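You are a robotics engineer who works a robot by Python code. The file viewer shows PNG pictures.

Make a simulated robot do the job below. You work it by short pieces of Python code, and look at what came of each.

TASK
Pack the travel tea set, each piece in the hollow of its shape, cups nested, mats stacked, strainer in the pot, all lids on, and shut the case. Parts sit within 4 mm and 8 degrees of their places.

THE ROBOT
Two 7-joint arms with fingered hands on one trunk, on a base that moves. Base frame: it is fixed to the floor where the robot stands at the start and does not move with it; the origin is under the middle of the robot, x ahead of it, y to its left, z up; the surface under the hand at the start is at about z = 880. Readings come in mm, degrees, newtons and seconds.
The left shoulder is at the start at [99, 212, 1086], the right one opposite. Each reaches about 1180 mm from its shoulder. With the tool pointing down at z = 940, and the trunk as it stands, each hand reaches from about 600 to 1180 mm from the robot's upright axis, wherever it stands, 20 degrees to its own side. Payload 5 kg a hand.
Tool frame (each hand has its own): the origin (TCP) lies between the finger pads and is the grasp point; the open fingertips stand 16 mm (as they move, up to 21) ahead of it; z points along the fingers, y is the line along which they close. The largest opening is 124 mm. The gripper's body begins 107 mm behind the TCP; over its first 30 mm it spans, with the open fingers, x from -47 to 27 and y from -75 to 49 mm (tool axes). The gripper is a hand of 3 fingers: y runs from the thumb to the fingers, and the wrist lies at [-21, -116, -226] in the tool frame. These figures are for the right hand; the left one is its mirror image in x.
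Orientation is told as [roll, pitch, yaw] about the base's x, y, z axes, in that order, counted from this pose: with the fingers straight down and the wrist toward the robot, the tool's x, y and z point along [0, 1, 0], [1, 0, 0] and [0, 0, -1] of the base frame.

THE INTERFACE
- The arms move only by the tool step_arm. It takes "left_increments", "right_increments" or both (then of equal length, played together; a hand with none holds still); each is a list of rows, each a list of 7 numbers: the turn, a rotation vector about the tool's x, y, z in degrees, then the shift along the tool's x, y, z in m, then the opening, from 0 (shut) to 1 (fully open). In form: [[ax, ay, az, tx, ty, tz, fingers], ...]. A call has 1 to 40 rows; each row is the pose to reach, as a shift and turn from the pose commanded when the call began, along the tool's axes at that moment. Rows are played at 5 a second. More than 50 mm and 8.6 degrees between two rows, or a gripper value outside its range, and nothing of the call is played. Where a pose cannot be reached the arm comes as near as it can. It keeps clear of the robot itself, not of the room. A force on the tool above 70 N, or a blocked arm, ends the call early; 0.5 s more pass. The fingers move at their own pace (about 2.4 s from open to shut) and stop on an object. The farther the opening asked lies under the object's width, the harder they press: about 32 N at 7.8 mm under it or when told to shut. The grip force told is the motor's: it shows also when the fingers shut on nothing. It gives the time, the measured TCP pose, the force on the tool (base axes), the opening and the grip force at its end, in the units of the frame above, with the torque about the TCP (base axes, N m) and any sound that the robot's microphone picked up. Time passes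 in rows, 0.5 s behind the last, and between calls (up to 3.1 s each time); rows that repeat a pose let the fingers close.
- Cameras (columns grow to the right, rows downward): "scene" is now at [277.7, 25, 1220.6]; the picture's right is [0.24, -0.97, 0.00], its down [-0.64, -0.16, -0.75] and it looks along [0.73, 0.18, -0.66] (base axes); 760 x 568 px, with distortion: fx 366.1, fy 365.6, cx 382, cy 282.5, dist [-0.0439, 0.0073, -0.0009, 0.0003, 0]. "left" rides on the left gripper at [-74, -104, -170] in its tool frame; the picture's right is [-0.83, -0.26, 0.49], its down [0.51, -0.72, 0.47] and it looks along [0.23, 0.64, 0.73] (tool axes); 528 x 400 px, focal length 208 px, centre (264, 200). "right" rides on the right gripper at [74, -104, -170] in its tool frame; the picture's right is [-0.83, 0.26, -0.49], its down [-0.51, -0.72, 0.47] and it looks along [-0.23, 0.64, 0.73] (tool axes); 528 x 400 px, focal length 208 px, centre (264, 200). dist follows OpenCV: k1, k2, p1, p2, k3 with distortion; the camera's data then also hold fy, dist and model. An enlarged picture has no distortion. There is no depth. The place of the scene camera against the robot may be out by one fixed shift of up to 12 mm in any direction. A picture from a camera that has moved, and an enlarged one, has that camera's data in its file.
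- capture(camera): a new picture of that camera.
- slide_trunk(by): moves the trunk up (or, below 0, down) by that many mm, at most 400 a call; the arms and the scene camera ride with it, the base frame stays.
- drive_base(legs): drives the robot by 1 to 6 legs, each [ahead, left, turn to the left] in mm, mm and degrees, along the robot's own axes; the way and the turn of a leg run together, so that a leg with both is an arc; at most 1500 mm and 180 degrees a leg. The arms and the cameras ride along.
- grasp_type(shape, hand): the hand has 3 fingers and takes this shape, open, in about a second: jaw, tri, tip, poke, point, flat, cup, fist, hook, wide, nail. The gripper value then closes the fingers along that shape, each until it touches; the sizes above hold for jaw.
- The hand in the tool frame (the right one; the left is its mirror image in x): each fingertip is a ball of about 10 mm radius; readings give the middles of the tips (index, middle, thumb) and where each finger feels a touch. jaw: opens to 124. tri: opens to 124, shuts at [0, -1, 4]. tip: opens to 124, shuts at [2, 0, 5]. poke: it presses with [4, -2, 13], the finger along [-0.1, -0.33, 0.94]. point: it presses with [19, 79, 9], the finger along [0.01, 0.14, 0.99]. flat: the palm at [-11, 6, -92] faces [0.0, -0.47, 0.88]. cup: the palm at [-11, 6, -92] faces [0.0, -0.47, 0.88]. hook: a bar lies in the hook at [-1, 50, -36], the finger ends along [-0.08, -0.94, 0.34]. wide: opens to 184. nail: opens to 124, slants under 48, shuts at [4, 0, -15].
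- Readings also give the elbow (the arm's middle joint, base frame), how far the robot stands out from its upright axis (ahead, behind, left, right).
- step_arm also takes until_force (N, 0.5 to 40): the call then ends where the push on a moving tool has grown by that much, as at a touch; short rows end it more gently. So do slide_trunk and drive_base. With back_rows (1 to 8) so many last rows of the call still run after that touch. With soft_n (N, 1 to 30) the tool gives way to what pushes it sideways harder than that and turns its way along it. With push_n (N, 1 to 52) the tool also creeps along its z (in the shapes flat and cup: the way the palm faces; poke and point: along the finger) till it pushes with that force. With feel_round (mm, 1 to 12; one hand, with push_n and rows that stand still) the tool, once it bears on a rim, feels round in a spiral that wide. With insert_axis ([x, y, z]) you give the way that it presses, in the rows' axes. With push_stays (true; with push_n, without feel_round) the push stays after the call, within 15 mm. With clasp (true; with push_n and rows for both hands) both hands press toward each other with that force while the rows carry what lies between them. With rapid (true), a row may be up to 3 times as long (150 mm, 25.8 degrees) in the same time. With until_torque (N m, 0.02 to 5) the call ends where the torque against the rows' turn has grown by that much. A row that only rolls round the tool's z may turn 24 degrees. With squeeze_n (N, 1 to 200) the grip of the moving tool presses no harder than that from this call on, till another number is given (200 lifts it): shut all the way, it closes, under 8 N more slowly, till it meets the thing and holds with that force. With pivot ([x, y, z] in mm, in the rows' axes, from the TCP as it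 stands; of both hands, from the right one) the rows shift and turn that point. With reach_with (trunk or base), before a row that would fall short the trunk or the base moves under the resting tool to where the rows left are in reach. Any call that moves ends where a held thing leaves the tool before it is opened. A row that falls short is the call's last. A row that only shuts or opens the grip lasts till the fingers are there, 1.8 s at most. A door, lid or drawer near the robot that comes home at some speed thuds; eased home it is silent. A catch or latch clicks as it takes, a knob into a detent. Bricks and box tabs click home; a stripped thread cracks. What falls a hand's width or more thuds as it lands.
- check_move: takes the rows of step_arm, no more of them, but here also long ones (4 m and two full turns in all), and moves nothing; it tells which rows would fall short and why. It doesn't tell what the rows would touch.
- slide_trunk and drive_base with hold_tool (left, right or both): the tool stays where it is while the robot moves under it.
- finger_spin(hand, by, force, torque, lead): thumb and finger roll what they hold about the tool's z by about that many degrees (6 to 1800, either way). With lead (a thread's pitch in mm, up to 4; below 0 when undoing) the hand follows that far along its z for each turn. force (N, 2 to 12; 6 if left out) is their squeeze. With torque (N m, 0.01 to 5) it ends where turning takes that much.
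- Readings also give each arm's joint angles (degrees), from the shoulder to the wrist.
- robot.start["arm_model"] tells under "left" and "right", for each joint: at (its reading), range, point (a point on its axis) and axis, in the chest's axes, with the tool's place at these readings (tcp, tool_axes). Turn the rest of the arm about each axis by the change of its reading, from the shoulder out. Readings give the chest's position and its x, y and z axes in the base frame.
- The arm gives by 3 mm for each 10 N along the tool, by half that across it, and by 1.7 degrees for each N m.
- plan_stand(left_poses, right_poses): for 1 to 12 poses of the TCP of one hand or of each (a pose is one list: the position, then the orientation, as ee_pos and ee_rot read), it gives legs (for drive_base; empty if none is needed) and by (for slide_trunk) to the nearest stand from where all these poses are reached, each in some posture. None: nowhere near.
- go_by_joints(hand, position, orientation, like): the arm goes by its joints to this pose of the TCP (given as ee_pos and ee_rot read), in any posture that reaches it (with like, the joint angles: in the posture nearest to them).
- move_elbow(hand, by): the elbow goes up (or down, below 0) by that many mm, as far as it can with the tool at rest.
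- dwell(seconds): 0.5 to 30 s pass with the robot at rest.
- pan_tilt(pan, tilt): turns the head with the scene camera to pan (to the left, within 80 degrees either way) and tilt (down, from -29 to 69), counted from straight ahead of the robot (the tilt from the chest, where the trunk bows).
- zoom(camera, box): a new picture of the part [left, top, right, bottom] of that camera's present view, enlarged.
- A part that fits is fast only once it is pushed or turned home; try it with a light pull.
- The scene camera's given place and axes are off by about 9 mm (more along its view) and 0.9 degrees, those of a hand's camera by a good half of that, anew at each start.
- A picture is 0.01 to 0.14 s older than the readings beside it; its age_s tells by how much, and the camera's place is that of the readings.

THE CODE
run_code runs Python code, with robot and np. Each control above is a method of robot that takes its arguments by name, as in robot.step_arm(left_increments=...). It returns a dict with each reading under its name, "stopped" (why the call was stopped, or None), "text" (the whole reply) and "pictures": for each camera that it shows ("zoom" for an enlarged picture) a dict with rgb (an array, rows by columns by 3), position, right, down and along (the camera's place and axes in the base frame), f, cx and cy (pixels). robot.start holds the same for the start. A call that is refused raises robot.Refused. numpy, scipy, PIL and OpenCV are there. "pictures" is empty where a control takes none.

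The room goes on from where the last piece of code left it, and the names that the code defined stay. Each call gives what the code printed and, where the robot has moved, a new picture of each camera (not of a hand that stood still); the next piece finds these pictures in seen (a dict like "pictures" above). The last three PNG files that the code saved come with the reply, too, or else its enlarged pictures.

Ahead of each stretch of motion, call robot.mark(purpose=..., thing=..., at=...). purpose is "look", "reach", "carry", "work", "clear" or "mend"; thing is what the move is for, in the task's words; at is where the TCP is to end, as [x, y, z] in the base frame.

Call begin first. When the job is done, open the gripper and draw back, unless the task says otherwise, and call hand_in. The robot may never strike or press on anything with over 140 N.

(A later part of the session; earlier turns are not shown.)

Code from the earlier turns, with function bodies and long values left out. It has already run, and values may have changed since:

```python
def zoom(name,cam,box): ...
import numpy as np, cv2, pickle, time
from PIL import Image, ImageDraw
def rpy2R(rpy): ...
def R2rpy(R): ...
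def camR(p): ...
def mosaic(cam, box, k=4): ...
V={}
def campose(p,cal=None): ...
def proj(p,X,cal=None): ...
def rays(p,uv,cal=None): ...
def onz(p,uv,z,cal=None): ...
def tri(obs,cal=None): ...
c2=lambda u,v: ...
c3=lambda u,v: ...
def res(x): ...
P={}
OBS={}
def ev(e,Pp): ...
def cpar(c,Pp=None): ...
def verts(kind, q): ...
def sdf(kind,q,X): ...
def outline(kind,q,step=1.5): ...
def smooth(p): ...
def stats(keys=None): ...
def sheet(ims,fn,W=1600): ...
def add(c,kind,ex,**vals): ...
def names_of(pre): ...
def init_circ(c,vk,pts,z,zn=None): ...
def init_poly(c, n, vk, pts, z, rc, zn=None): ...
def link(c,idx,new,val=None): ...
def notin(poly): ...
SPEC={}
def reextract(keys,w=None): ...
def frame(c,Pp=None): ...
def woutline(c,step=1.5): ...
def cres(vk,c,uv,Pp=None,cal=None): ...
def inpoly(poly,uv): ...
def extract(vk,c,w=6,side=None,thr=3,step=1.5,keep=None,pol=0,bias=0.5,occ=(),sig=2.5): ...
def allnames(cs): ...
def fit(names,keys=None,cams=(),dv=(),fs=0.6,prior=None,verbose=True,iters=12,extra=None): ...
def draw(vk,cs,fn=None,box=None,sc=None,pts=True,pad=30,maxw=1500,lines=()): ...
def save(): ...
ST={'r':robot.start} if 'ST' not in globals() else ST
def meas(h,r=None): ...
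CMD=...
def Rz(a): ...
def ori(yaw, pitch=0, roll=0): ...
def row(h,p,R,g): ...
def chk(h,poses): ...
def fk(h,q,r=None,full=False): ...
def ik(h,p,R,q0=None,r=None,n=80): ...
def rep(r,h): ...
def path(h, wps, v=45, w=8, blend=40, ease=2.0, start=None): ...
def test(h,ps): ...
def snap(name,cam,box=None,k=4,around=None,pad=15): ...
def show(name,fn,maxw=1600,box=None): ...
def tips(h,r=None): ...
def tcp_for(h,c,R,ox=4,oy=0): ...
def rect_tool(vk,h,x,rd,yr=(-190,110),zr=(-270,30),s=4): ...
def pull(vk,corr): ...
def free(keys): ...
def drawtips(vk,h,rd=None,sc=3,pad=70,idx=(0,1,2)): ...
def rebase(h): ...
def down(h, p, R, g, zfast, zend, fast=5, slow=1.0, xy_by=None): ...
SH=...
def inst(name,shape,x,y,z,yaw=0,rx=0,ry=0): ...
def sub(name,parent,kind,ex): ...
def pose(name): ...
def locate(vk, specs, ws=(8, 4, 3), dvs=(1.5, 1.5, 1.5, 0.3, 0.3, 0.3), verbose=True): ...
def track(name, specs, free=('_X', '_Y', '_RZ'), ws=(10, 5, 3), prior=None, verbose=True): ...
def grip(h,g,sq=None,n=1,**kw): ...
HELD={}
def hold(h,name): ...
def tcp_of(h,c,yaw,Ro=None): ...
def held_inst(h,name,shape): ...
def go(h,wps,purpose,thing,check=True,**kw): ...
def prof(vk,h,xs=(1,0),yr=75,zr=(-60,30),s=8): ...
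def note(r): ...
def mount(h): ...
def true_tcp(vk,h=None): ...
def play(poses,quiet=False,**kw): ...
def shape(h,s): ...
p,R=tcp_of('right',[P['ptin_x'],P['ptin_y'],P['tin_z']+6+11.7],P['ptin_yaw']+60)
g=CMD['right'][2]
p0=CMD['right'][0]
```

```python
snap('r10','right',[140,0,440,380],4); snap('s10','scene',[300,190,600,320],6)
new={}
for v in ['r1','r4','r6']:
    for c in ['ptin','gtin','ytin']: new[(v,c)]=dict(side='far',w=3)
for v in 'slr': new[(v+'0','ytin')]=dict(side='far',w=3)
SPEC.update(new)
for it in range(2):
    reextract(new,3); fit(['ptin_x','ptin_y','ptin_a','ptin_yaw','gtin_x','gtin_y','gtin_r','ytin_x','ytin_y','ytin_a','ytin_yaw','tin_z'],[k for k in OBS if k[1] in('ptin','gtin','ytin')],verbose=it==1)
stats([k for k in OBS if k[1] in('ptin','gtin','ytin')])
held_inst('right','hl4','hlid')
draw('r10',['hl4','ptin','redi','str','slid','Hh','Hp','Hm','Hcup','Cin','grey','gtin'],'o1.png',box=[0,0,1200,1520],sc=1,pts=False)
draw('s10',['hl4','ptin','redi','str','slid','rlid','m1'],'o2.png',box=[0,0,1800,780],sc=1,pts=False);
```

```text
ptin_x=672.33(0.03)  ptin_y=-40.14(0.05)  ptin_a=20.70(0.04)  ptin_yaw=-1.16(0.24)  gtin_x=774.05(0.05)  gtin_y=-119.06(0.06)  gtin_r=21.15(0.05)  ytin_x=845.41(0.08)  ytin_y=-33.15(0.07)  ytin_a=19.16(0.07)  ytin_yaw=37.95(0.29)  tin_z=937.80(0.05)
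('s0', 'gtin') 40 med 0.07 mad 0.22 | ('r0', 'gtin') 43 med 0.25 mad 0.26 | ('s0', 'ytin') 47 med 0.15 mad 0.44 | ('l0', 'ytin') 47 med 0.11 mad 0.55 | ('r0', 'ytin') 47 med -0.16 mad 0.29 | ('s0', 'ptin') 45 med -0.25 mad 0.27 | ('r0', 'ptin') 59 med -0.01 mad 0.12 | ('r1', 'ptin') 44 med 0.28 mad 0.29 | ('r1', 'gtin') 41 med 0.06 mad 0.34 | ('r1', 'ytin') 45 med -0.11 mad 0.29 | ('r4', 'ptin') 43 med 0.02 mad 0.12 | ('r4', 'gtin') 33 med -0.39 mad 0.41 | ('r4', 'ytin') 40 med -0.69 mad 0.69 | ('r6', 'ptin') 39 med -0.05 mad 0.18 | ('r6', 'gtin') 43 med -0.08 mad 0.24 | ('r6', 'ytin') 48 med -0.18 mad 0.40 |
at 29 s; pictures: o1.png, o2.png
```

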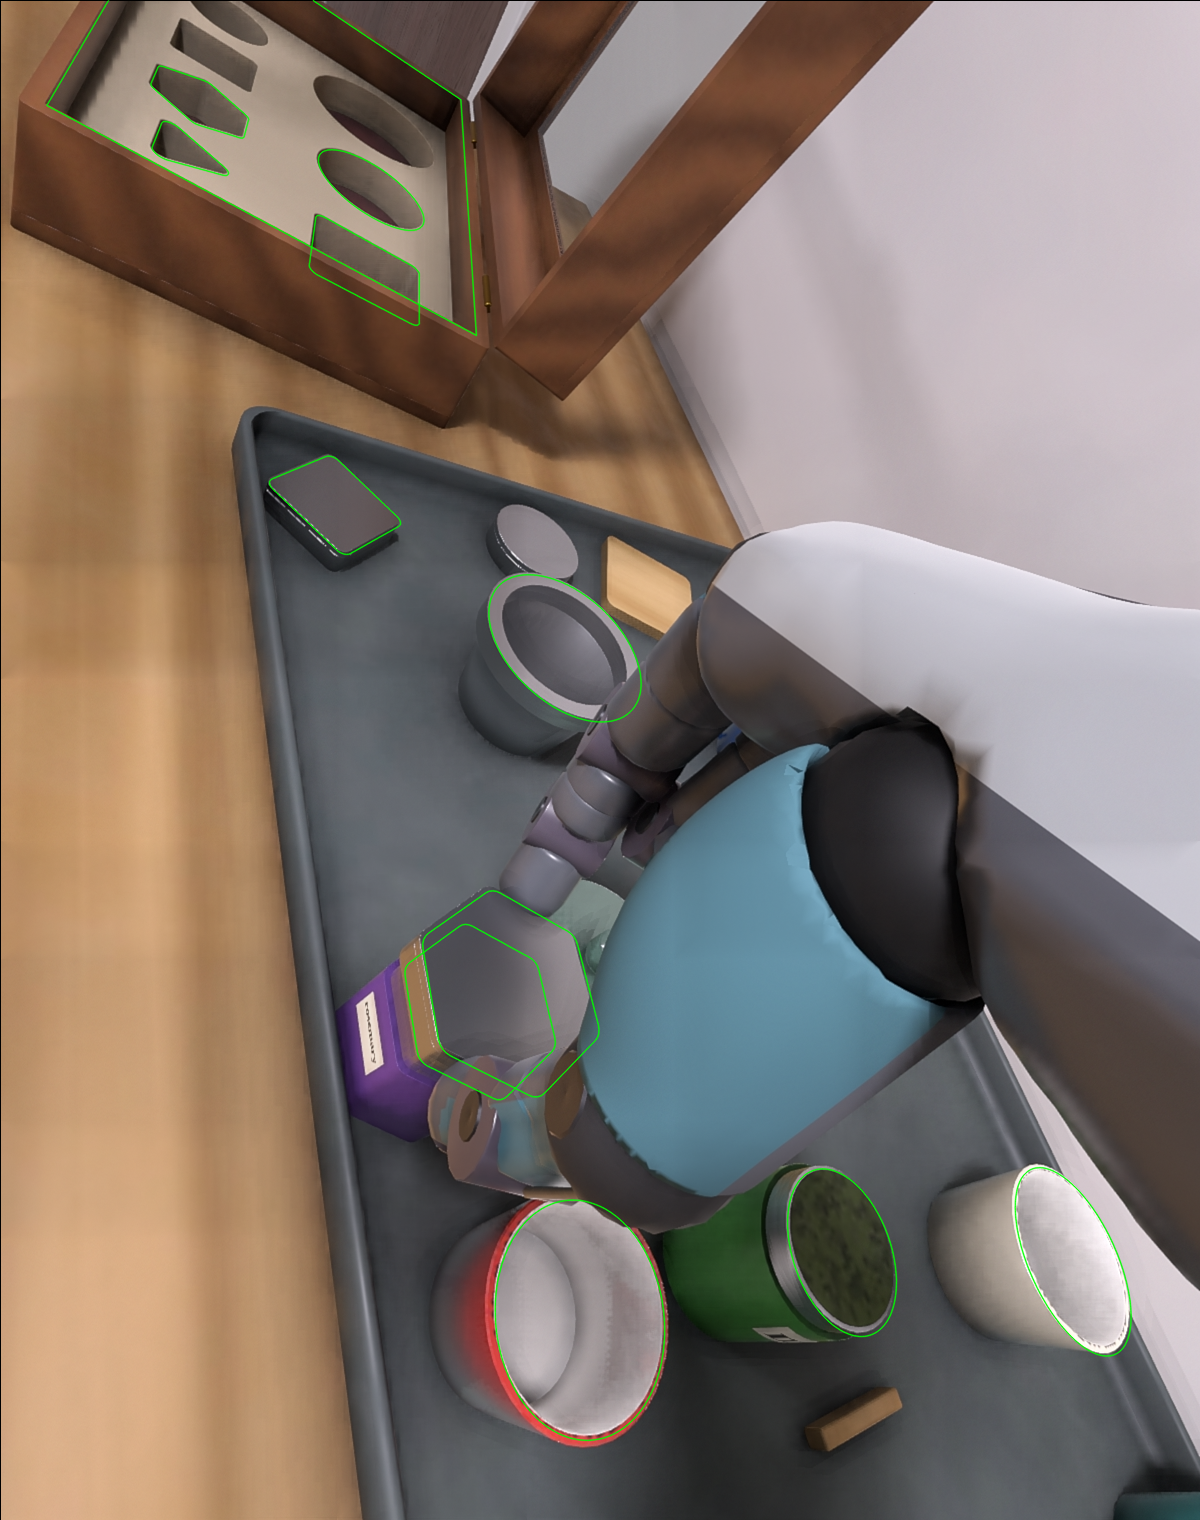

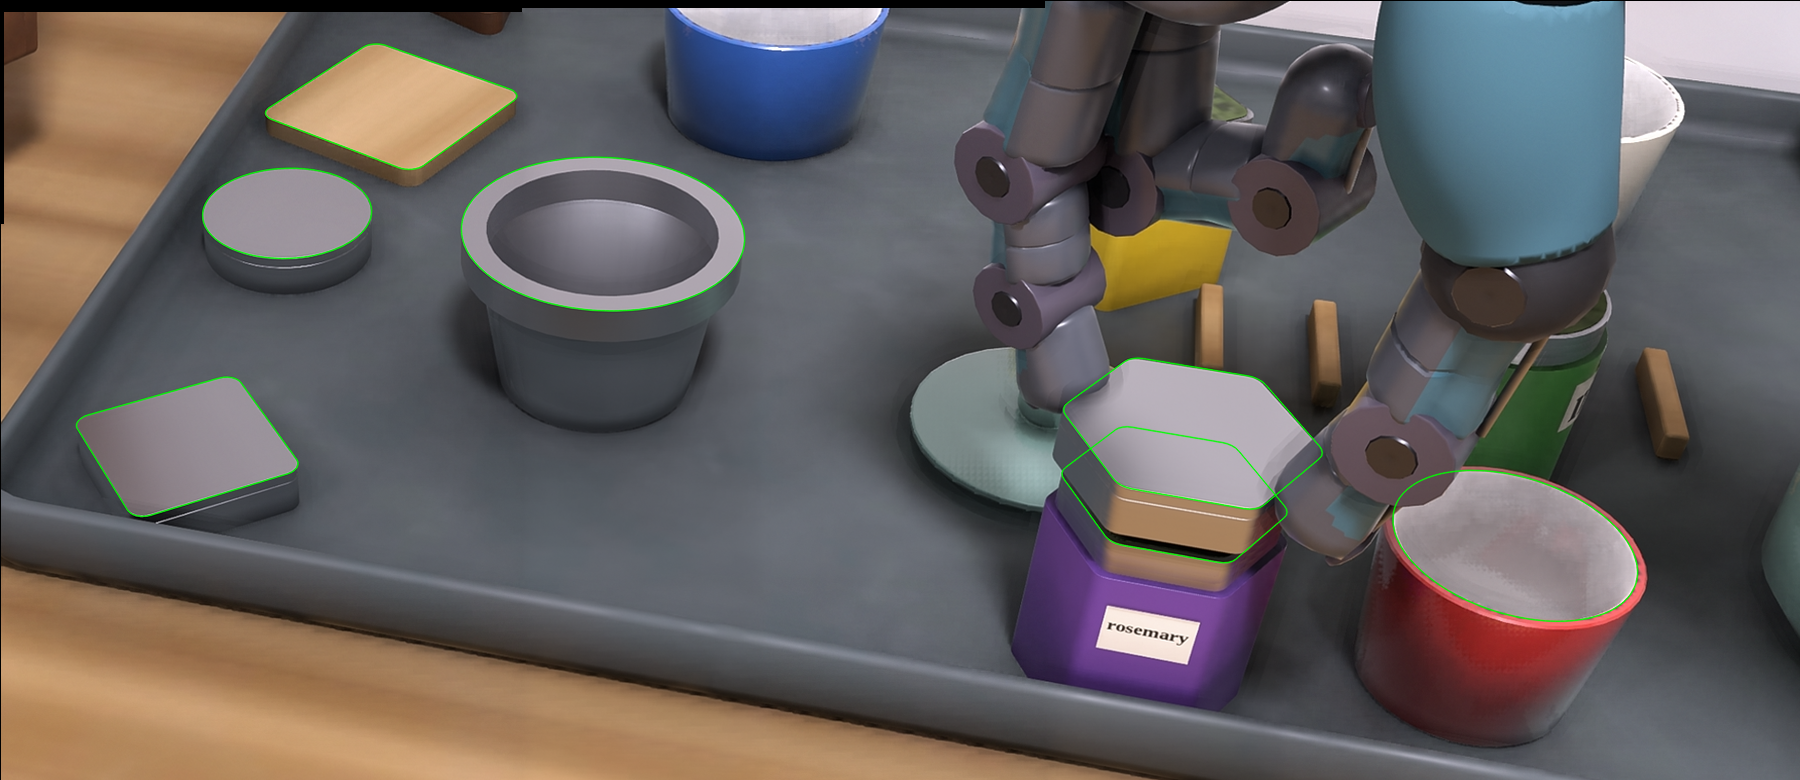

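```python
lib12 = r'''
def handcaps(h,rd):
    p,R=meas(h,rd); T=np.array(rd[h+'_fingertips'],float); sx=1 if h=='right' else -1; C=[]
    def chain(pts,rs):
        for a,b,r in zip(pts[:-1],pts[1:],rs): C.append((R@np.array(a,float)+p,R@np.array(b,float)+p,r))
    i,m,t=T
    chain([i,i+[0,9,-15],i+[0,14,-42],[5*sx,42,-88]],[10.5,13,13])
    if m[2]>-20: chain([m,m+[0,14,-12],m+[0,24,-45],[-18*sx,42,-95]],[10.5,13,13])
    else: chain([m,[m[0],5,-40],[m[0],41,-40],[-18*sx,42,-95]],[12,14,14])
    chain([t,t+[0,-11,-20],t+[0,-12,-60],[0,-35,-115]],[11,14.5,21])
    chain([[-5*sx,30,-100],[-10*sx,-55,-150],[-21*sx,-116,-226]],[33,42])
    return C
def hidden(vk,X):
    p=V[vk]; R,t=campose(p); m=np.zeros(len(X),bool)
    caps=p.get('caps',[])
    d=X-t; L=np.linalg.norm(d,axis=1); d=d/L[:,None]
    for a,b,r in caps:
        for s in np.linspace(0,1,max(2,int(np.linalg.norm(b-a)/4))):
            c=a+(b-a)*s-t; al=np.clip(d@c,0,L); m|=np.linalg.norm(d*al[:,None]-c,axis=1)<r
    return m
_ex0=extract if '_ex0' not in globals() else _ex0
def extract(vk,c,keep=None,**kw):
    k=(lambda uv,X,N: ~hidden(vk,X)) if keep is None else (lambda uv,X,N: ~hidden(vk,X)&keep(uv,X,N))
    return _ex0(vk,c,keep=k,**kw)
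_snap0=snap if '_snap0' not in globals() else _snap0
def snap(name,cam,*a,**k):
    v=_snap0(name,cam,*a,**k); v['caps']=handcaps('left',ST['r'])+handcaps('right',ST['r']); return v
def behind_wall(vk):
    # keeps only points that the case's walls do not hide
    def f(uv,X,N): return sdf('rect',cpar('Cin'),onz(V[vk],uv,P['C_z'])[:,:2])<-1.5
    return f
def casespec(vk,cs=('Hpot','Hcup','Hg','Hy','Hp','Hh','Hm','Hs')):
    d={c:dict(keep=behind_wall(vk)) for c in cs}; d['Cin']={}; return d
F6=('_X','_Y','_Z','_RX','_RY','_RZ')
'''
open('lib12.py','w').write(lib12); exec(lib12)
for v in ('r10','s10'): V[v]['caps']=handcaps('right',ST['r'])
st={c:{} for c in ['str','stri','slid','rlid','m1']}; st['redi']=dict(pol=-1)
locate('s10',st,dvs=(.5,.5,.5,.1,.1,.1))
st.update(casespec('r10')); st['gtin']=dict(side='far'); locate('r10',st)
sub('hl4b','hl4','p6',[0,0,-11.7,'hlid_a',0,'hlid_rc'])
track('hl4',{('r10','hl4'):dict(thr=2),('s10','hl4'):dict(thr=2),('s10','hl4b'):dict(side='near',w=3),('r10','hl4b'):dict(side='near',w=3)},free=F6,ws=(5,3,3))
print('tin',P['ptin_x'],P['ptin_y'],P['tin_z'],P['ptin_yaw']+60); pt,Rt=true_tcp('r10'); print(pt,R2rpy(Rt),CMD['right'][0])
sheet([draw('r10',['hl4','hl4b','ptin'],sc=3),draw('s10',['hl4','hl4b','ptin'],sc=3)],'o1.png',W=1800)
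```

```text
dv s10 [-0.08  0.06 -0.01  0.01  0.01  0.02] ('s10', 'str') 148 med 0.01 mad 0.09 | ('s10', 'stri') 121 med 0.00 mad 0.10 | ('s10', 'slid') 112 med -0.07 mad 0.15 | ('s10', 'rlid') 98 med -0.13 mad 0.22 | ('s10', 'm1') 148 med -0.09 mad 0.10 | ('s10', 'redi') 76 med -0.15 mad 0.27 | 
dv r10 [ 0.36  0.66 -0.19 -0.03  0.04  0.03] ('r10', 'str') 116 med 0.07 mad 0.13 | ('r10', 'stri') 113 med -0.15 mad 0.15 | ('r10', 'slid') 102 med 0.18 mad 0.22 | ('r10', 'rlid') 93 med 0.23 mad 0.30 | ('r10', 'm1') 109 med 0.18 mad 0.19 | ('r10', 'redi') 76 med 0.07 mad 0.12 | ('r10', 'Hpot') 162 med -0.39 mad 0.45 | ('r10', 'Hcup') 138 med -0.30 mad 0.30 | ('r10', 'Hg') 59 med -0.34 mad 0.34 | ('r10', 'Hy') 112 med -0.22 mad 0.22 | ('r10', 'Hp') 108 med -0.27 mad 0.27 | ('r10', 'Hh') 78 med -0.28 mad 0.28 | ('r10', 'Hm') 85 med -0.12 mad 0.12 | ('r10', 'Cin') 333 med 0.01 mad 0.28 | ('r10', 'gtin') 35 med -0.56 mad 0.56 | 
hl4 [671.81 -40.02 954.58  -0.03   0.14  59.07] sd {'_X': 0.07, '_Y': 0.04, '_Z': 0.07, '_RX': 0.2, '_RY': 0.13, '_RZ': 0.25} ('r10', 'hl4') 51 med -0.25 mad 0.35 | ('s10', 'hl4') 78 med -0.02 mad 0.21 | ('s10', 'hl4b') 44 med -0.04 mad 0.32 | ('r10', 'hl4b') 23 med 0.07 mad 0.11 | 
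tin 672.3310365886956 -40.13623312878079 937.8035284224726 58.83840117577742
[670.91 -39.18 959.85] [ 0.06 -0.59 58.71] [671.75 -38.89 960.2 ]
at 29 s; pictures: o1.png
```

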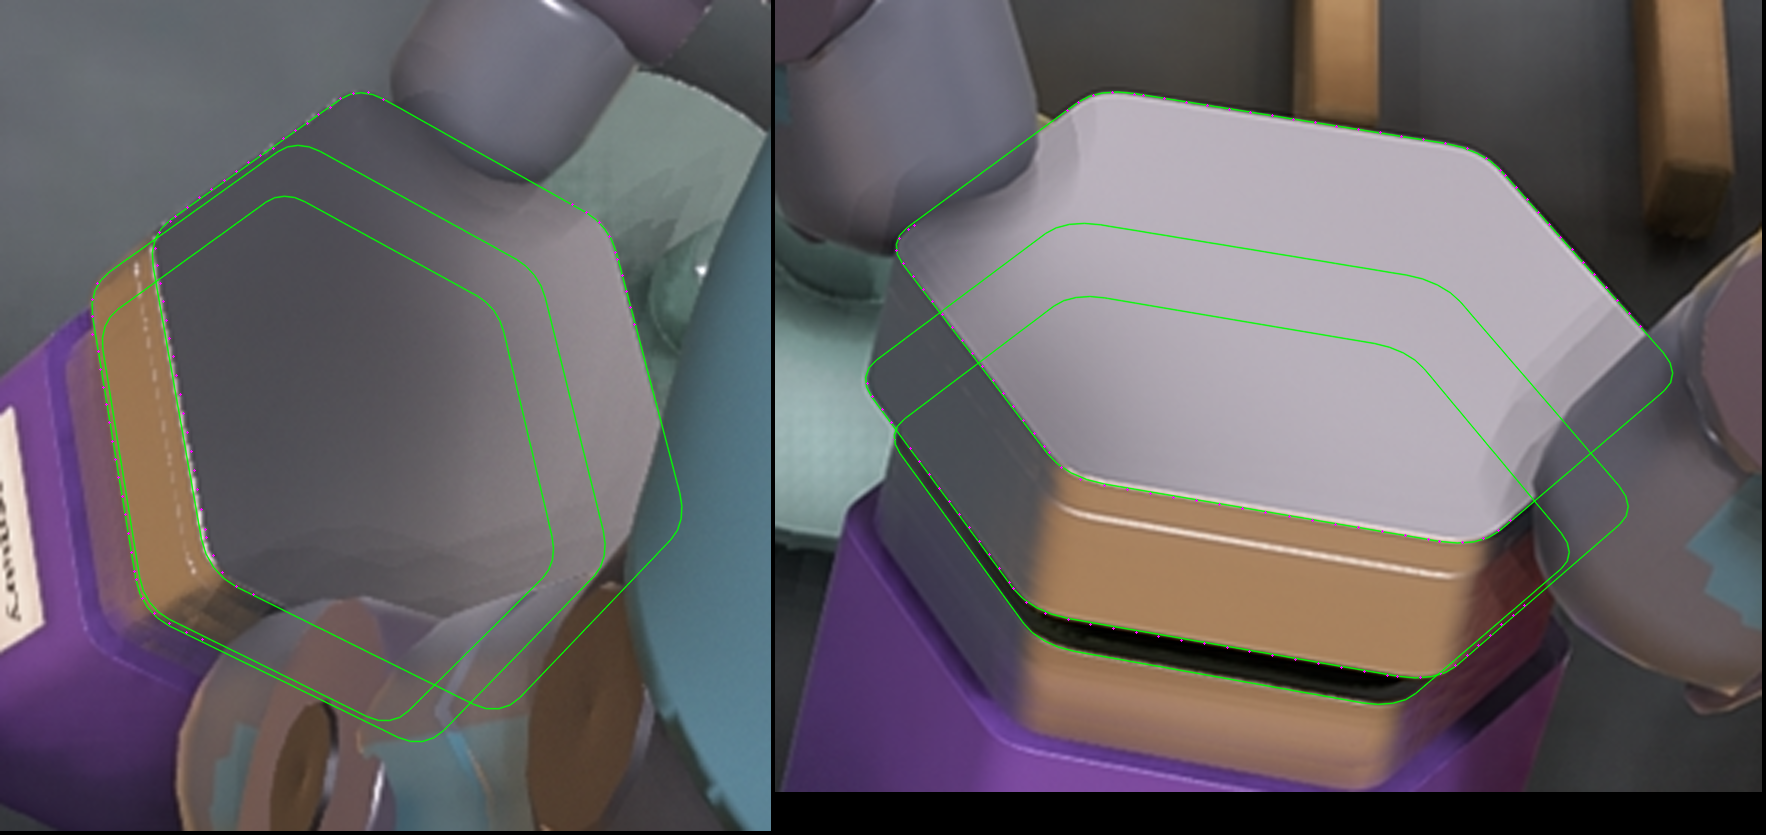

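```python
def corrected(h,name,c,yaw=None,level=True):
    # commanded pose that takes the held thing from its measured pose to centre c (and yaw)
    Ro,to=frame(name); pc,Rc,g=CMD[h]
    yw=P[name+'_RZ'] if yaw is None else yaw
    D=(Rz(yw)@Ro.T) if level else Rz(yw-P[name+'_RZ'])
    return np.array(c,float)+D@(pc-to),D@Rc
p,R=corrected('right','hl4',[P['ptin_x'],P['ptin_y'],P['hl4_Z']],58.84); print(p)
ps=down('right',p,R,0.0,p[2]-2,p[2]-16,fast=1.5,slow=1.0,xy_by=2)
robot.mark(purpose='work',thing='hexagonal tin lid',at=list(p-[0,0,13])); r=play({'right':ps},until_force=3)
snap('s11','scene',[440,230,590,320],6); show('s11','o1.png')
```

```text
[672.26 -39.   960.2 ]
t=32.1 stop=stopped in row 15 (right hand): the force on the tool changed by as much as was asked; the commanded pose now lies on the row's line, as far along as the tool got | right pos [670.4 -39.2 945.9] rot [ 0.1 -0.6 58.7] F [ 0.5 -0.7  0.5] T [ 0.04 -0.03  0.  ] w 40.6 gf 5.5
    right_fingertips: [[1.8, 29.4, 4.9], [-12.3, -3.9, -68.5], [0.3, -32.7, 4.3]]
    right_touch: [[0.7, 21.8, 4.9], -, [0.1, -24.2, 4.1]]
    right joints allow a turn about the tool's z of: [170.0, -180.0]
    stopped in row 15 (right hand): the force on the tool changed by as much as was asked; the commanded pose now lies on the row's line, as far along as the tool got
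    off cmd [-1.86 -0.2   0.  ] [-0.03  0.14  0.19]
o1.png scale 1
at 32 s; pictures: scene, right, o1.png
```

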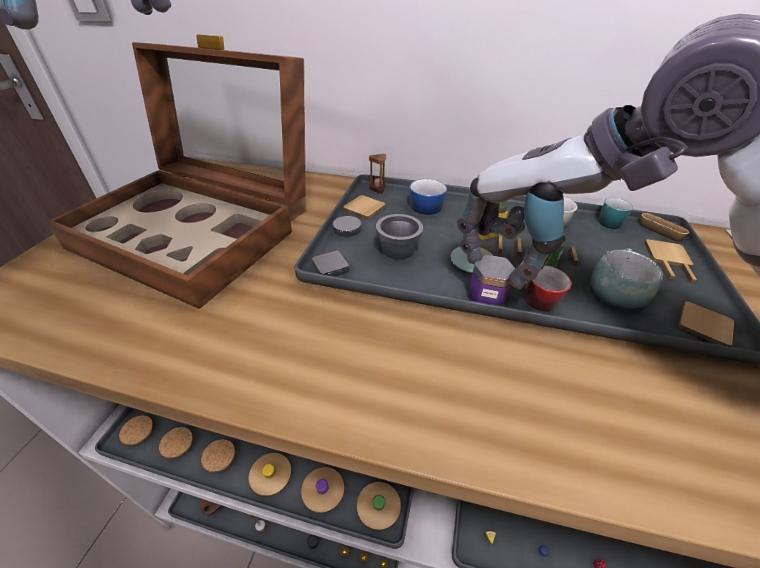

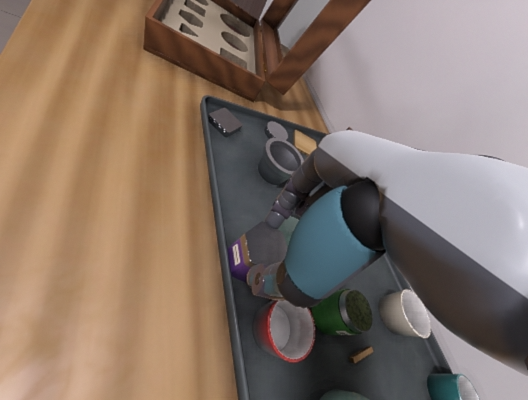

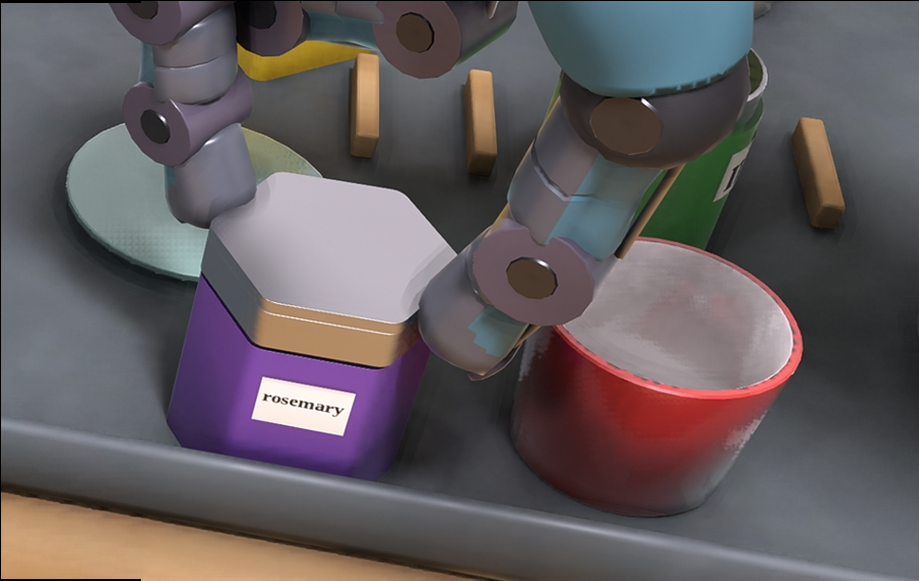

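```python
snap('r11','right',[190,110,400,380],4)
st={c:{} for c in ['str','stri','slid','rlid','m1']}; st['redi']=dict(pol=-1); st['gtin']=dict(side='far'); locate('r11',st)
locate('s11',{'redi':dict(pol=-1),'plid':dict(keep=lambda uv,X,N:uv[:,0]<170)},dvs=(.2,.2,.2,.03,.03,.03))
held_inst('right','hl5','hlid'); sub('hl5b','hl5','p6',[0,0,-11.7,'hlid_a',0,'hlid_rc'])
track('hl5',{('r11','hl5'):dict(thr=2),('s11','hl5'):dict(thr=2)},free=F6,ws=(8,4,3))
P['sh_z']=P['tin_z']-8
sheet([draw('r11',['hl5','hl5b','psh','pb'],sc=3),draw('s11',['hl5','hl5b','psh','pb'],sc=3),cv2.resize(V['s11']['rgb'][230:430,170:460],None,fx=4,fy=4,interpolation=cv2.INTER_CUBIC)],'o1.png',W=1800)
```

```text
dv r11 [-0.85 -1.07 -0.12 -0.08 -0.   -0.01] ('r11', 'str') 103 med 0.08 mad 0.16 | ('r11', 'stri') 111 med -0.15 mad 0.17 | ('r11', 'slid') 76 med 0.18 mad 0.24 | ('r11', 'rlid') 85 med 0.09 mad 0.14 | ('r11', 'm1') 97 med 0.13 mad 0.14 | ('r11', 'redi') 74 med 0.08 mad 0.12 | ('r11', 'gtin') 37 med -0.45 mad 0.45 | 
dv s11 [ 0.   -0.01  0.07  0.    0.   -0.  ] ('s11', 'redi') 61 med -0.16 mad 0.23 | ('s11', 'plid') 51 med 0.12 mad 0.17 | 
hl5 [671.14 -40.66 942.23  -0.01  -3.26  59.43] sd {'_X': 0.14, '_Y': 0.09, '_Z': 0.13, '_RX': 0.36, '_RY': 0.15, '_RZ': 0.38} ('r11', 'hl5') 47 med 0.28 mad 0.53 | ('s11', 'hl5') 63 med -0.10 mad 0.26 |
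at 32 s; pictures: none, as the robot has not moved
```

View /workdir/runs/start0/o1.png

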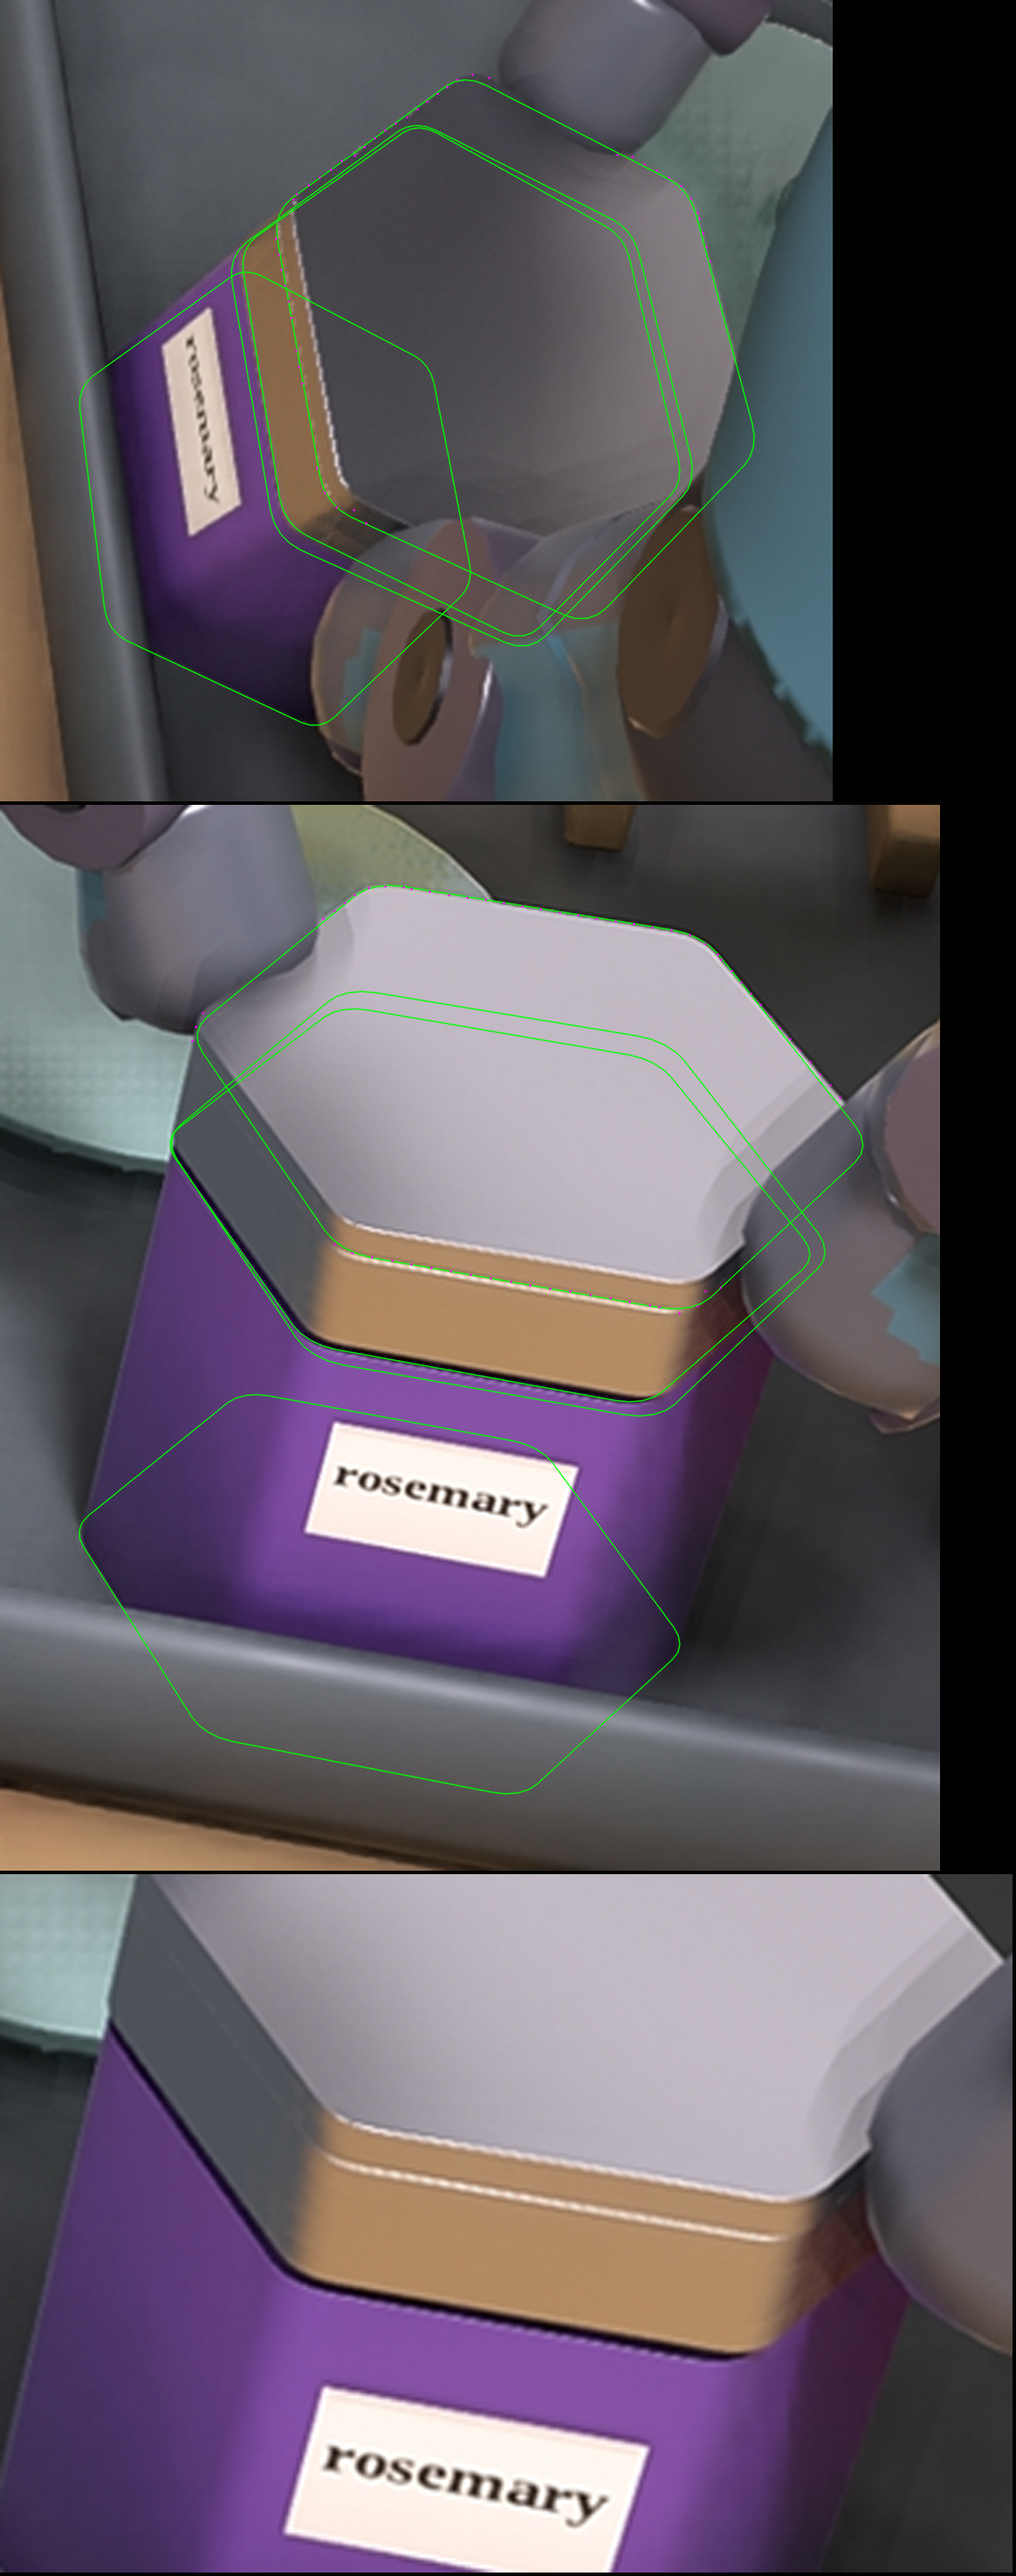

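```python
for k in [k for k in OBS if k[1].startswith('hl5')]: OBS.pop(k)
inst('hl5','hlid',671.8,-40.3,942.3,59.2)
track('hl5',{('r11','hl5'):dict(thr=2,side='far'),('s11','hl5'):dict(thr=2,side='far'),('s11','hl5b'):dict(side='near',pol=-1),('r11','hl5b'):dict(side='near')},free=('_X','_Y','_Z'),ws=(6,3))
track('hl5',{('r11','hl5'):dict(thr=2),('s11','hl5'):dict(thr=2),('s11','hl5b'):dict(side='near',pol=-1),('r11','hl5b'):dict(side='near')},free=F6,ws=(2,2))
sheet([draw('r11',['hl5','hl5b'],sc=2),draw('s11',['hl5','hl5b'],sc=2)],'o1.png',W=1800)
robot.capture(camera='right'); print(true_tcp('r11')[0])
```

```text
hl5 [671.88 -40.5  942.94   0.     0.    59.2 ] sd {'_X': 0.08, '_Y': 0.05, '_Z': 0.08} ('r11', 'hl5') 14 med 0.01 mad 0.18 | ('s11', 'hl5') 40 med 0.05 mad 0.11 | ('s11', 'hl5b') 41 med -0.10 mad 0.22 | ('r11', 'hl5b') 22 med -0.06 mad 0.11 | 
hl5 [671.91 -40.49 942.93   0.    -0.01  59.1 ] sd {'_X': 0.07, '_Y': 0.04, '_Z': 0.08, '_RX': 0.2, '_RY': 0.14, '_RZ': 0.25} ('r11', 'hl5') 52 med -0.24 mad 0.44 | ('s11', 'hl5') 80 med 0.05 mad 0.32 | ('s11', 'hl5b') 41 med -0.08 mad 0.21 | ('r11', 'hl5b') 22 med 0.03 mad 0.12 | 
[670.87 -39.72 947.71]
at 32 s; pictures: o1.png
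```

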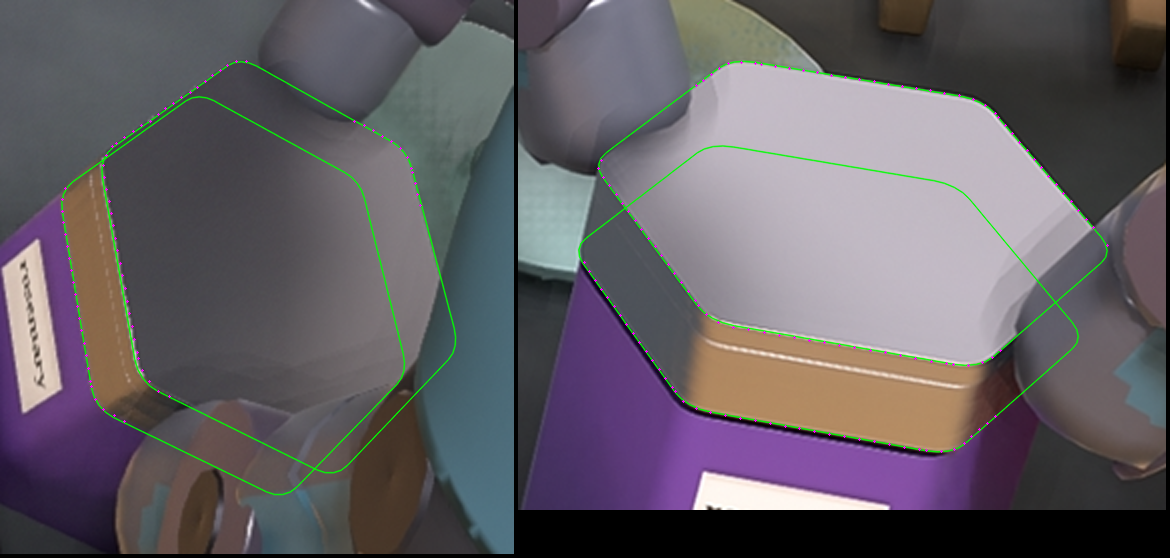

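```python
p0,R,g=CMD['right']
robot.mark(purpose='work',thing='hexagonal tin lid',at=list(p0-[0,0,2]))
r=play({'right':[(p0,R,0.0)]*2+[(p0-[0,0,z],R,0.0) for z in np.arange(1,9.1,1)]},squeeze_n=22,until_force=16)
snap('s12','scene',[440,230,590,320],6); snap('r12','right',[190,110,400,380],4)
st={c:{} for c in ['str','stri','slid','rlid','m1']}; st['redi']=dict(pol=-1); st['gtin']=dict(side='far'); locate('r12',st)
locate('s12',{'redi':dict(pol=-1),'plid':dict(keep=lambda uv,X,N:uv[:,0]<170)},dvs=(.2,.2,.2,.03,.03,.03))
def lidfit(name,shp,views,x,y,z,yaw,free=F6,w0=8):
    inst(name,shp,x,y,z,yaw); k,e=SH[shp]; e=list(e); e[2]=-11.7; sub(name+'b',name,k,e)
    f1=('_X','_Y','_Z') if shp=='rlid' else ('_X','_Y','_Z','_RZ')
    if shp=='rlid': free=tuple(a for a in free if a!='_RZ')
    track(name,{**{(v,name):dict(thr=2,side='far') for v in views},**{(v,name+'b'):dict(side='near') for v in views}},free=f1,ws=(w0,4,3),verbose=False)
    track(name,{**{(v,name):dict(thr=2) for v in views},**{(v,name+'b'):dict(side='near') for v in views}},free=free,ws=(2.5,2))
lidfit('hl6','hlid',['s12','r12'],671.9,-40.5,942,59.1)
sheet([draw('r12',['hl6','hl6b'],sc=2),draw('s12',['hl6','hl6b'],sc=2),cv2.resize(V['s12']['rgb'][230:430,170:460],None,fx=2,fy=2,interpolation=cv2.INTER_CUBIC)],'o1.png',W=1800)
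```

```text
t=34.6 stop=None | right pos [671.9 -38.2 943.6] rot [-0.1 -0.7 58.8] F [ 1.4  0.4 12.7] T [0.   0.   0.02] w 38.7 gf 21.8
    right_fingertips: [[0.8, 27.3, 5.6], [-12.9, -3.5, -69.6], [0.0, -32.1, 4.7]]
    right_touch: [[0.4, 22.2, 4.8], -, [0.4, -23.8, 3.7]]
    right joints allow a turn about the tool's z of: [170.0, -180.0]
    heard: snap
    off cmd [-0.36  0.8   6.7 ] [-0.05 -0.08  0.28]
dv r12 [-1.06  0.16 -2.17 -0.01  0.01 -0.03] ('r12', 'str') 102 med 0.06 mad 0.13 | ('r12', 'stri') 110 med -0.15 mad 0.16 | ('r12', 'slid') 68 med 0.19 mad 0.26 | ('r12', 'rlid') 83 med 0.14 mad 0.17 | ('r12', 'm1') 100 med 0.13 mad 0.14 | ('r12', 'redi') 77 med 0.01 mad 0.11 | ('r12', 'gtin') 39 med -0.26 mad 0.38 | 
dv s12 [ 0.01 -0.03  0.07  0.01  0.   -0.  ] ('s12', 'redi') 57 med -0.10 mad 0.18 | ('s12', 'plid') 51 med 0.12 mad 0.22 | 
hl6 [671.72 -40.01 941.77   0.04   0.03  59.15] sd {'_X': 0.07, '_Y': 0.05, '_Z': 0.08, '_RX': 0.2, '_RY': 0.14, '_RZ': 0.25} ('s12', 'hl6') 80 med 0.03 mad 0.26 | ('r12', 'hl6') 53 med -0.18 mad 0.41 | ('s12', 'hl6b') 41 med 0.02 mad 0.10 | ('r12', 'hl6b') 22 med 0.01 mad 0.08 |
at 35 s; pictures: scene, right, o1.png
```

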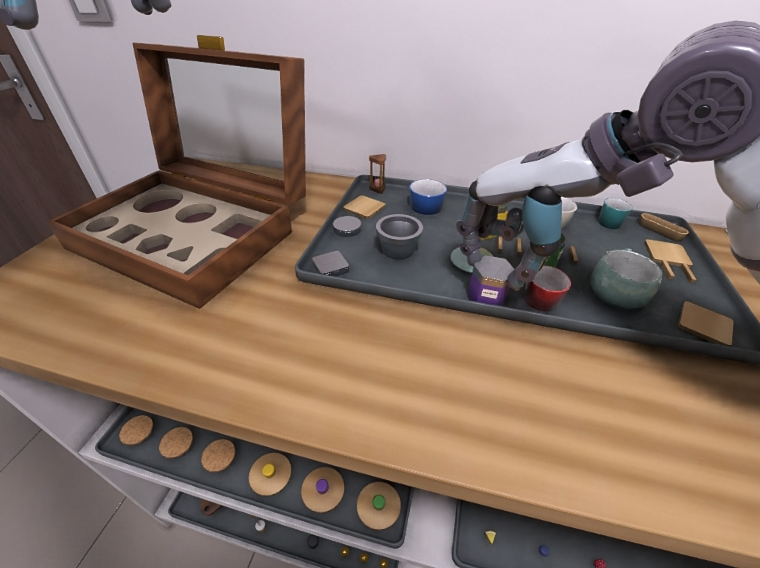

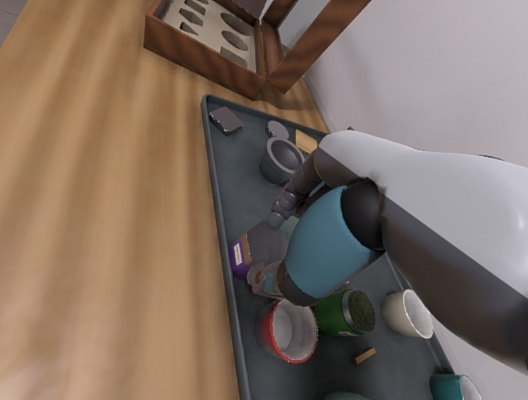

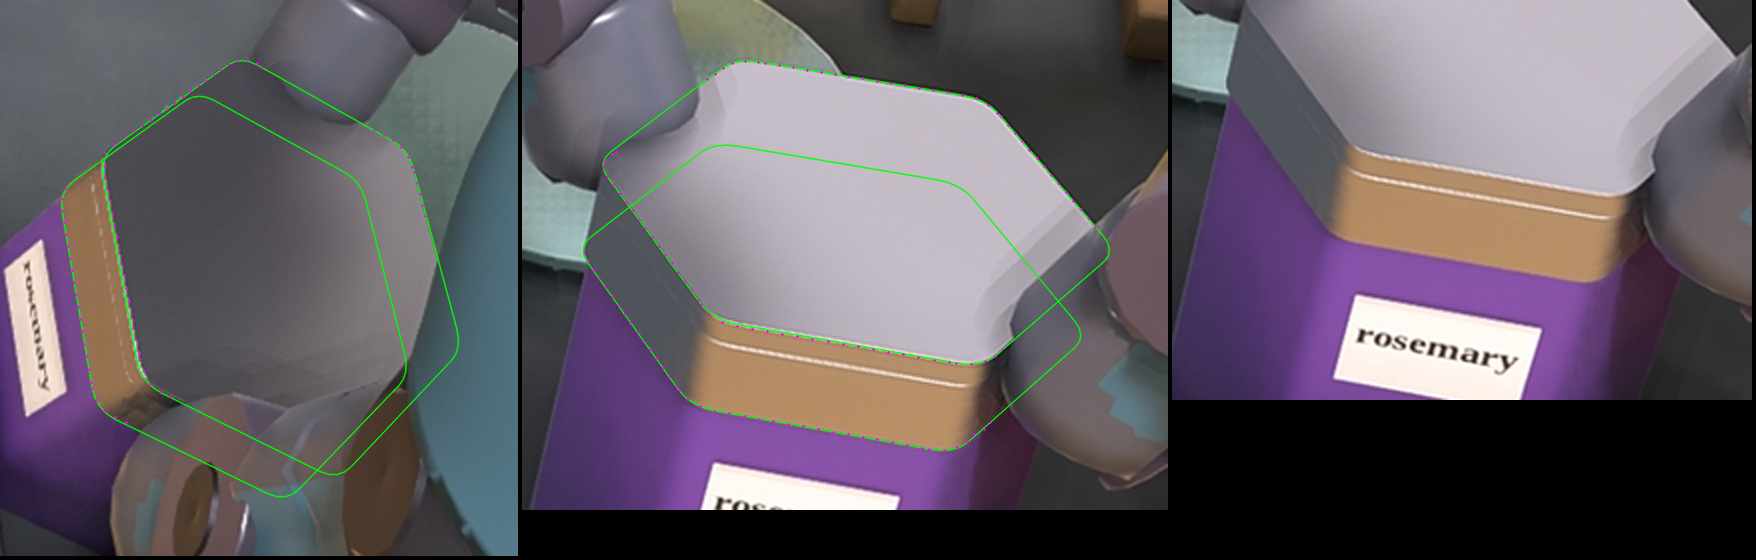

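```python
p0,R,g=CMD['right']; R=ori(59.1); c=np.array([671.9,-40.1,0]); 
pa=np.r_[c[:2]-(R@[0.3,-0.8,0])[:2]+[1.0,0.3],943.5]; pb=np.r_[pa[:2],928.]; go_=54/124
robot.mark(purpose='reach',thing='purple tin',at=list(pb))
r=play({'right':[(pa,R,go_),(pa,R,go_),(pa-[0,0,5],R,go_),(pa-[0,0,12],R,go_),(pb,R,go_),(pb,R,go_),(pb,R,0.0)]},squeeze_n=14)
robot.mark(purpose='look',thing='room beside the case',at=list(CMD['left'][0]))
r=robot.pan_tilt(pan=70,tilt=30); note(r); Image.fromarray(robot.capture(camera='scene')['pictures']['scene']['rgb']).save('o1.png')
r=robot.pan_tilt(pan=14.1,tilt=41.1); note(r); print(r['head pan, tilt'])
```

```text
t=37.3 stop=None | right pos [672.8 -38.3 927.8] rot [-0.1 -0.1 59.2] F [-0.2 -0.2 -0.2] T [0.03 0.   0.01] w 38.7 gf 13.4
    left_mean force: [-0.16, 0.12, 0.14]
    right_mean force: [-0.15, -0.11, -0.14]
    right_fingertips: [[1.1, 29.1, 5.3], [-13.1, -4.2, -65.2], [0.5, -30.1, 3.1]]
    right_touch: [[0.7, 23.0, 4.4], -, [0.1, -21.4, 3.0]]
    right joints allow a turn about the tool's z of: [170.0, -180.0]
    off cmd [-0.77  0.97 -0.2 ] [ 0.03 -0.14  0.1 ]
[14.2, 41.1]
at 41 s; pictures: scene, right, o1.png
```

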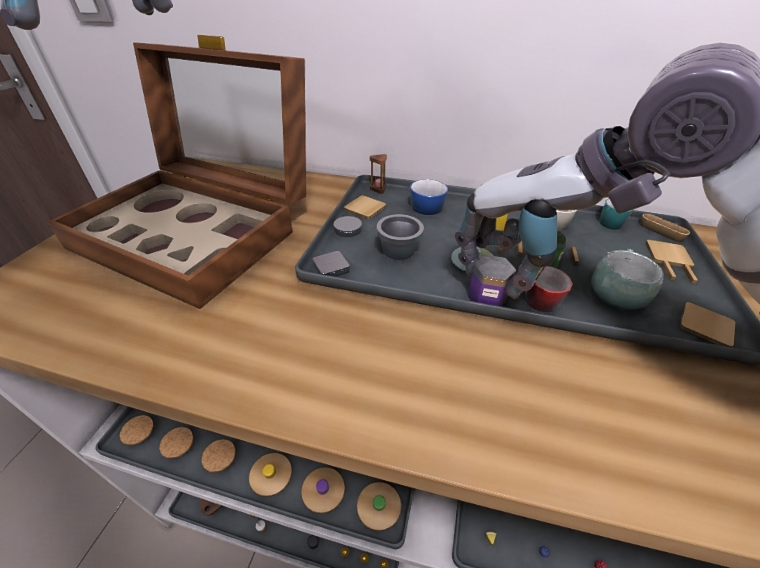

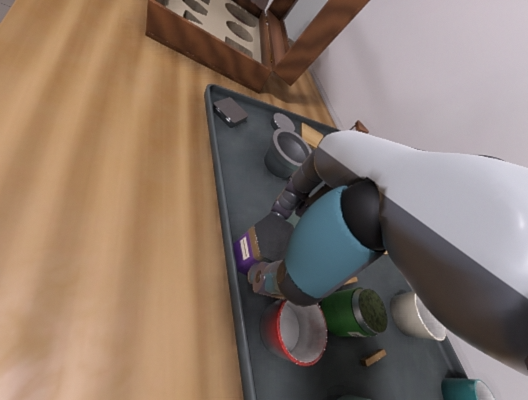

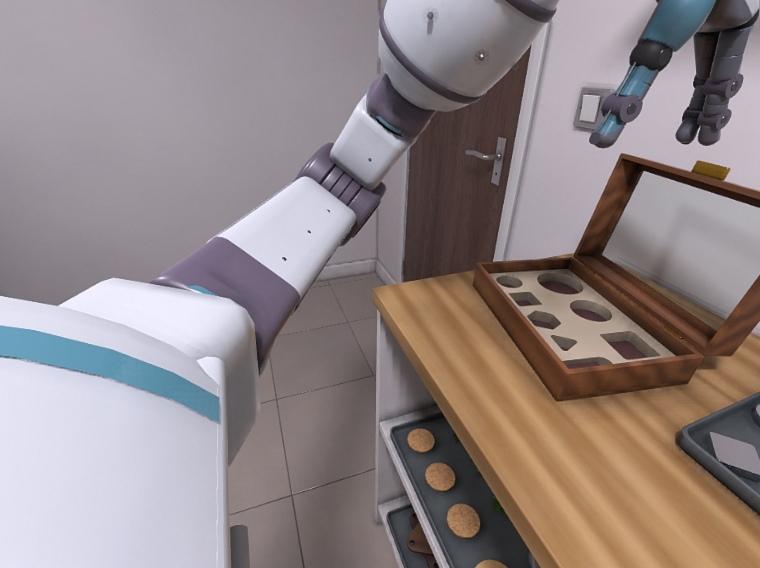

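```python
lib13 = r'''
def go2(plans,purpose,thing,main,**kw):
    n=max(len(v) for v in plans.values())
    t=robot.check_move(**{h+'_increments':[row(h,*a) for a in v+[v[-1]]*(n-len(v))] for h,v in plans.items()})['text']
    print(n,'rows:',[l for l in t.split('\n') if 'fingertips' not in l])
    if 'fall short' in t: return None
    robot.mark(purpose=purpose,thing=thing,at=[float(a) for a in plans[main][-1][0]])
    return play(plans,**kw)
def casesnap(n,h,third=None,box=None):
    snap(h[0]+str(n),h,box or ([120,60,400,400] if h=='right' else [128,60,408,400]),4); snap('s%d'%n,'scene',[50,160,300,305],6)
    if third: snap(('l' if h=='right' else 'r')+str(n),'left' if h=='right' else 'right',third,6)
def HC(c): return np.array([P[c+'_x'],P[c+'_y']])
'''
open('lib13.py','w').write(lib13); exec(lib13)
hold('right','hl6'); print(HELD['right'][1])
p,R=tcp_of('right',[*HC('Hp'),P['foam_z']+5+55.8],P['Hp_yaw']); p0=CMD['right'][0]
pr=path('right',[(np.r_[p0[:2],1000],CMD['right'][1],0,40),(np.r_[p[:2],1000],R,0,25),(p,R,0)],v=42,ease=3)
pl=path('left',[([620,660,1150],ori(-20),1.0)],v=40,ease=3)
r=go2({'right':pr,'left':pl},'carry','purple tin','right')
```

```text
[  0.02  -2.   -14.08]
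18 rows: ['every row is in reach']
t=44.6 stop=None | right pos [642.  458.9 955. ] rot [-0.2  0.  48.3] F [0.  0.1 0. ] T [-0.02 -0.01 -0.04] w 39.4 gf 14.5
    right_fingertips: [[1.1, 29.1, 5.3], [-12.9, -2.5, -70.8], [0.2, -30.8, 3.2]]
    right_touch: [[1.3, 21.1, 5.3], -, [1.2, -23.8, 4.0]]
    left joints allow a turn about the tool's z of: [50.0, -80.0]
    right joints allow a turn about the tool's z of: [50.0, -80.0]
    off cmd [-0.47  1.39  0.75] [-0.1   0.01 -0.25]
t=44.6 stop=None | left pos [ 620.   660.6 1149.8] rot [  0.1   0.  -19.9] F [-0.1 -0.1 -0.2] T [-0.02  0.02  0.03] w 123.9 gf 0.0
    left_fingertips: [[-9.0, 71.2, 4.5], [16.5, 71.7, 5.6], [-0.4, -71.5, 2.4]]
    right_touch: [[1.3, 21.1, 5.3], -, [1.2, -23.8, 4.0]]
    left joints allow a turn about the tool's z of: [50.0, -80.0]
    right joints allow a turn about the tool's z of: [50.0, -80.0]
    off cmd [ 0.   0.6 -0.2] [ 0.09 -0.03  0.1 ]
at 45 s; pictures: scene, right, left
```

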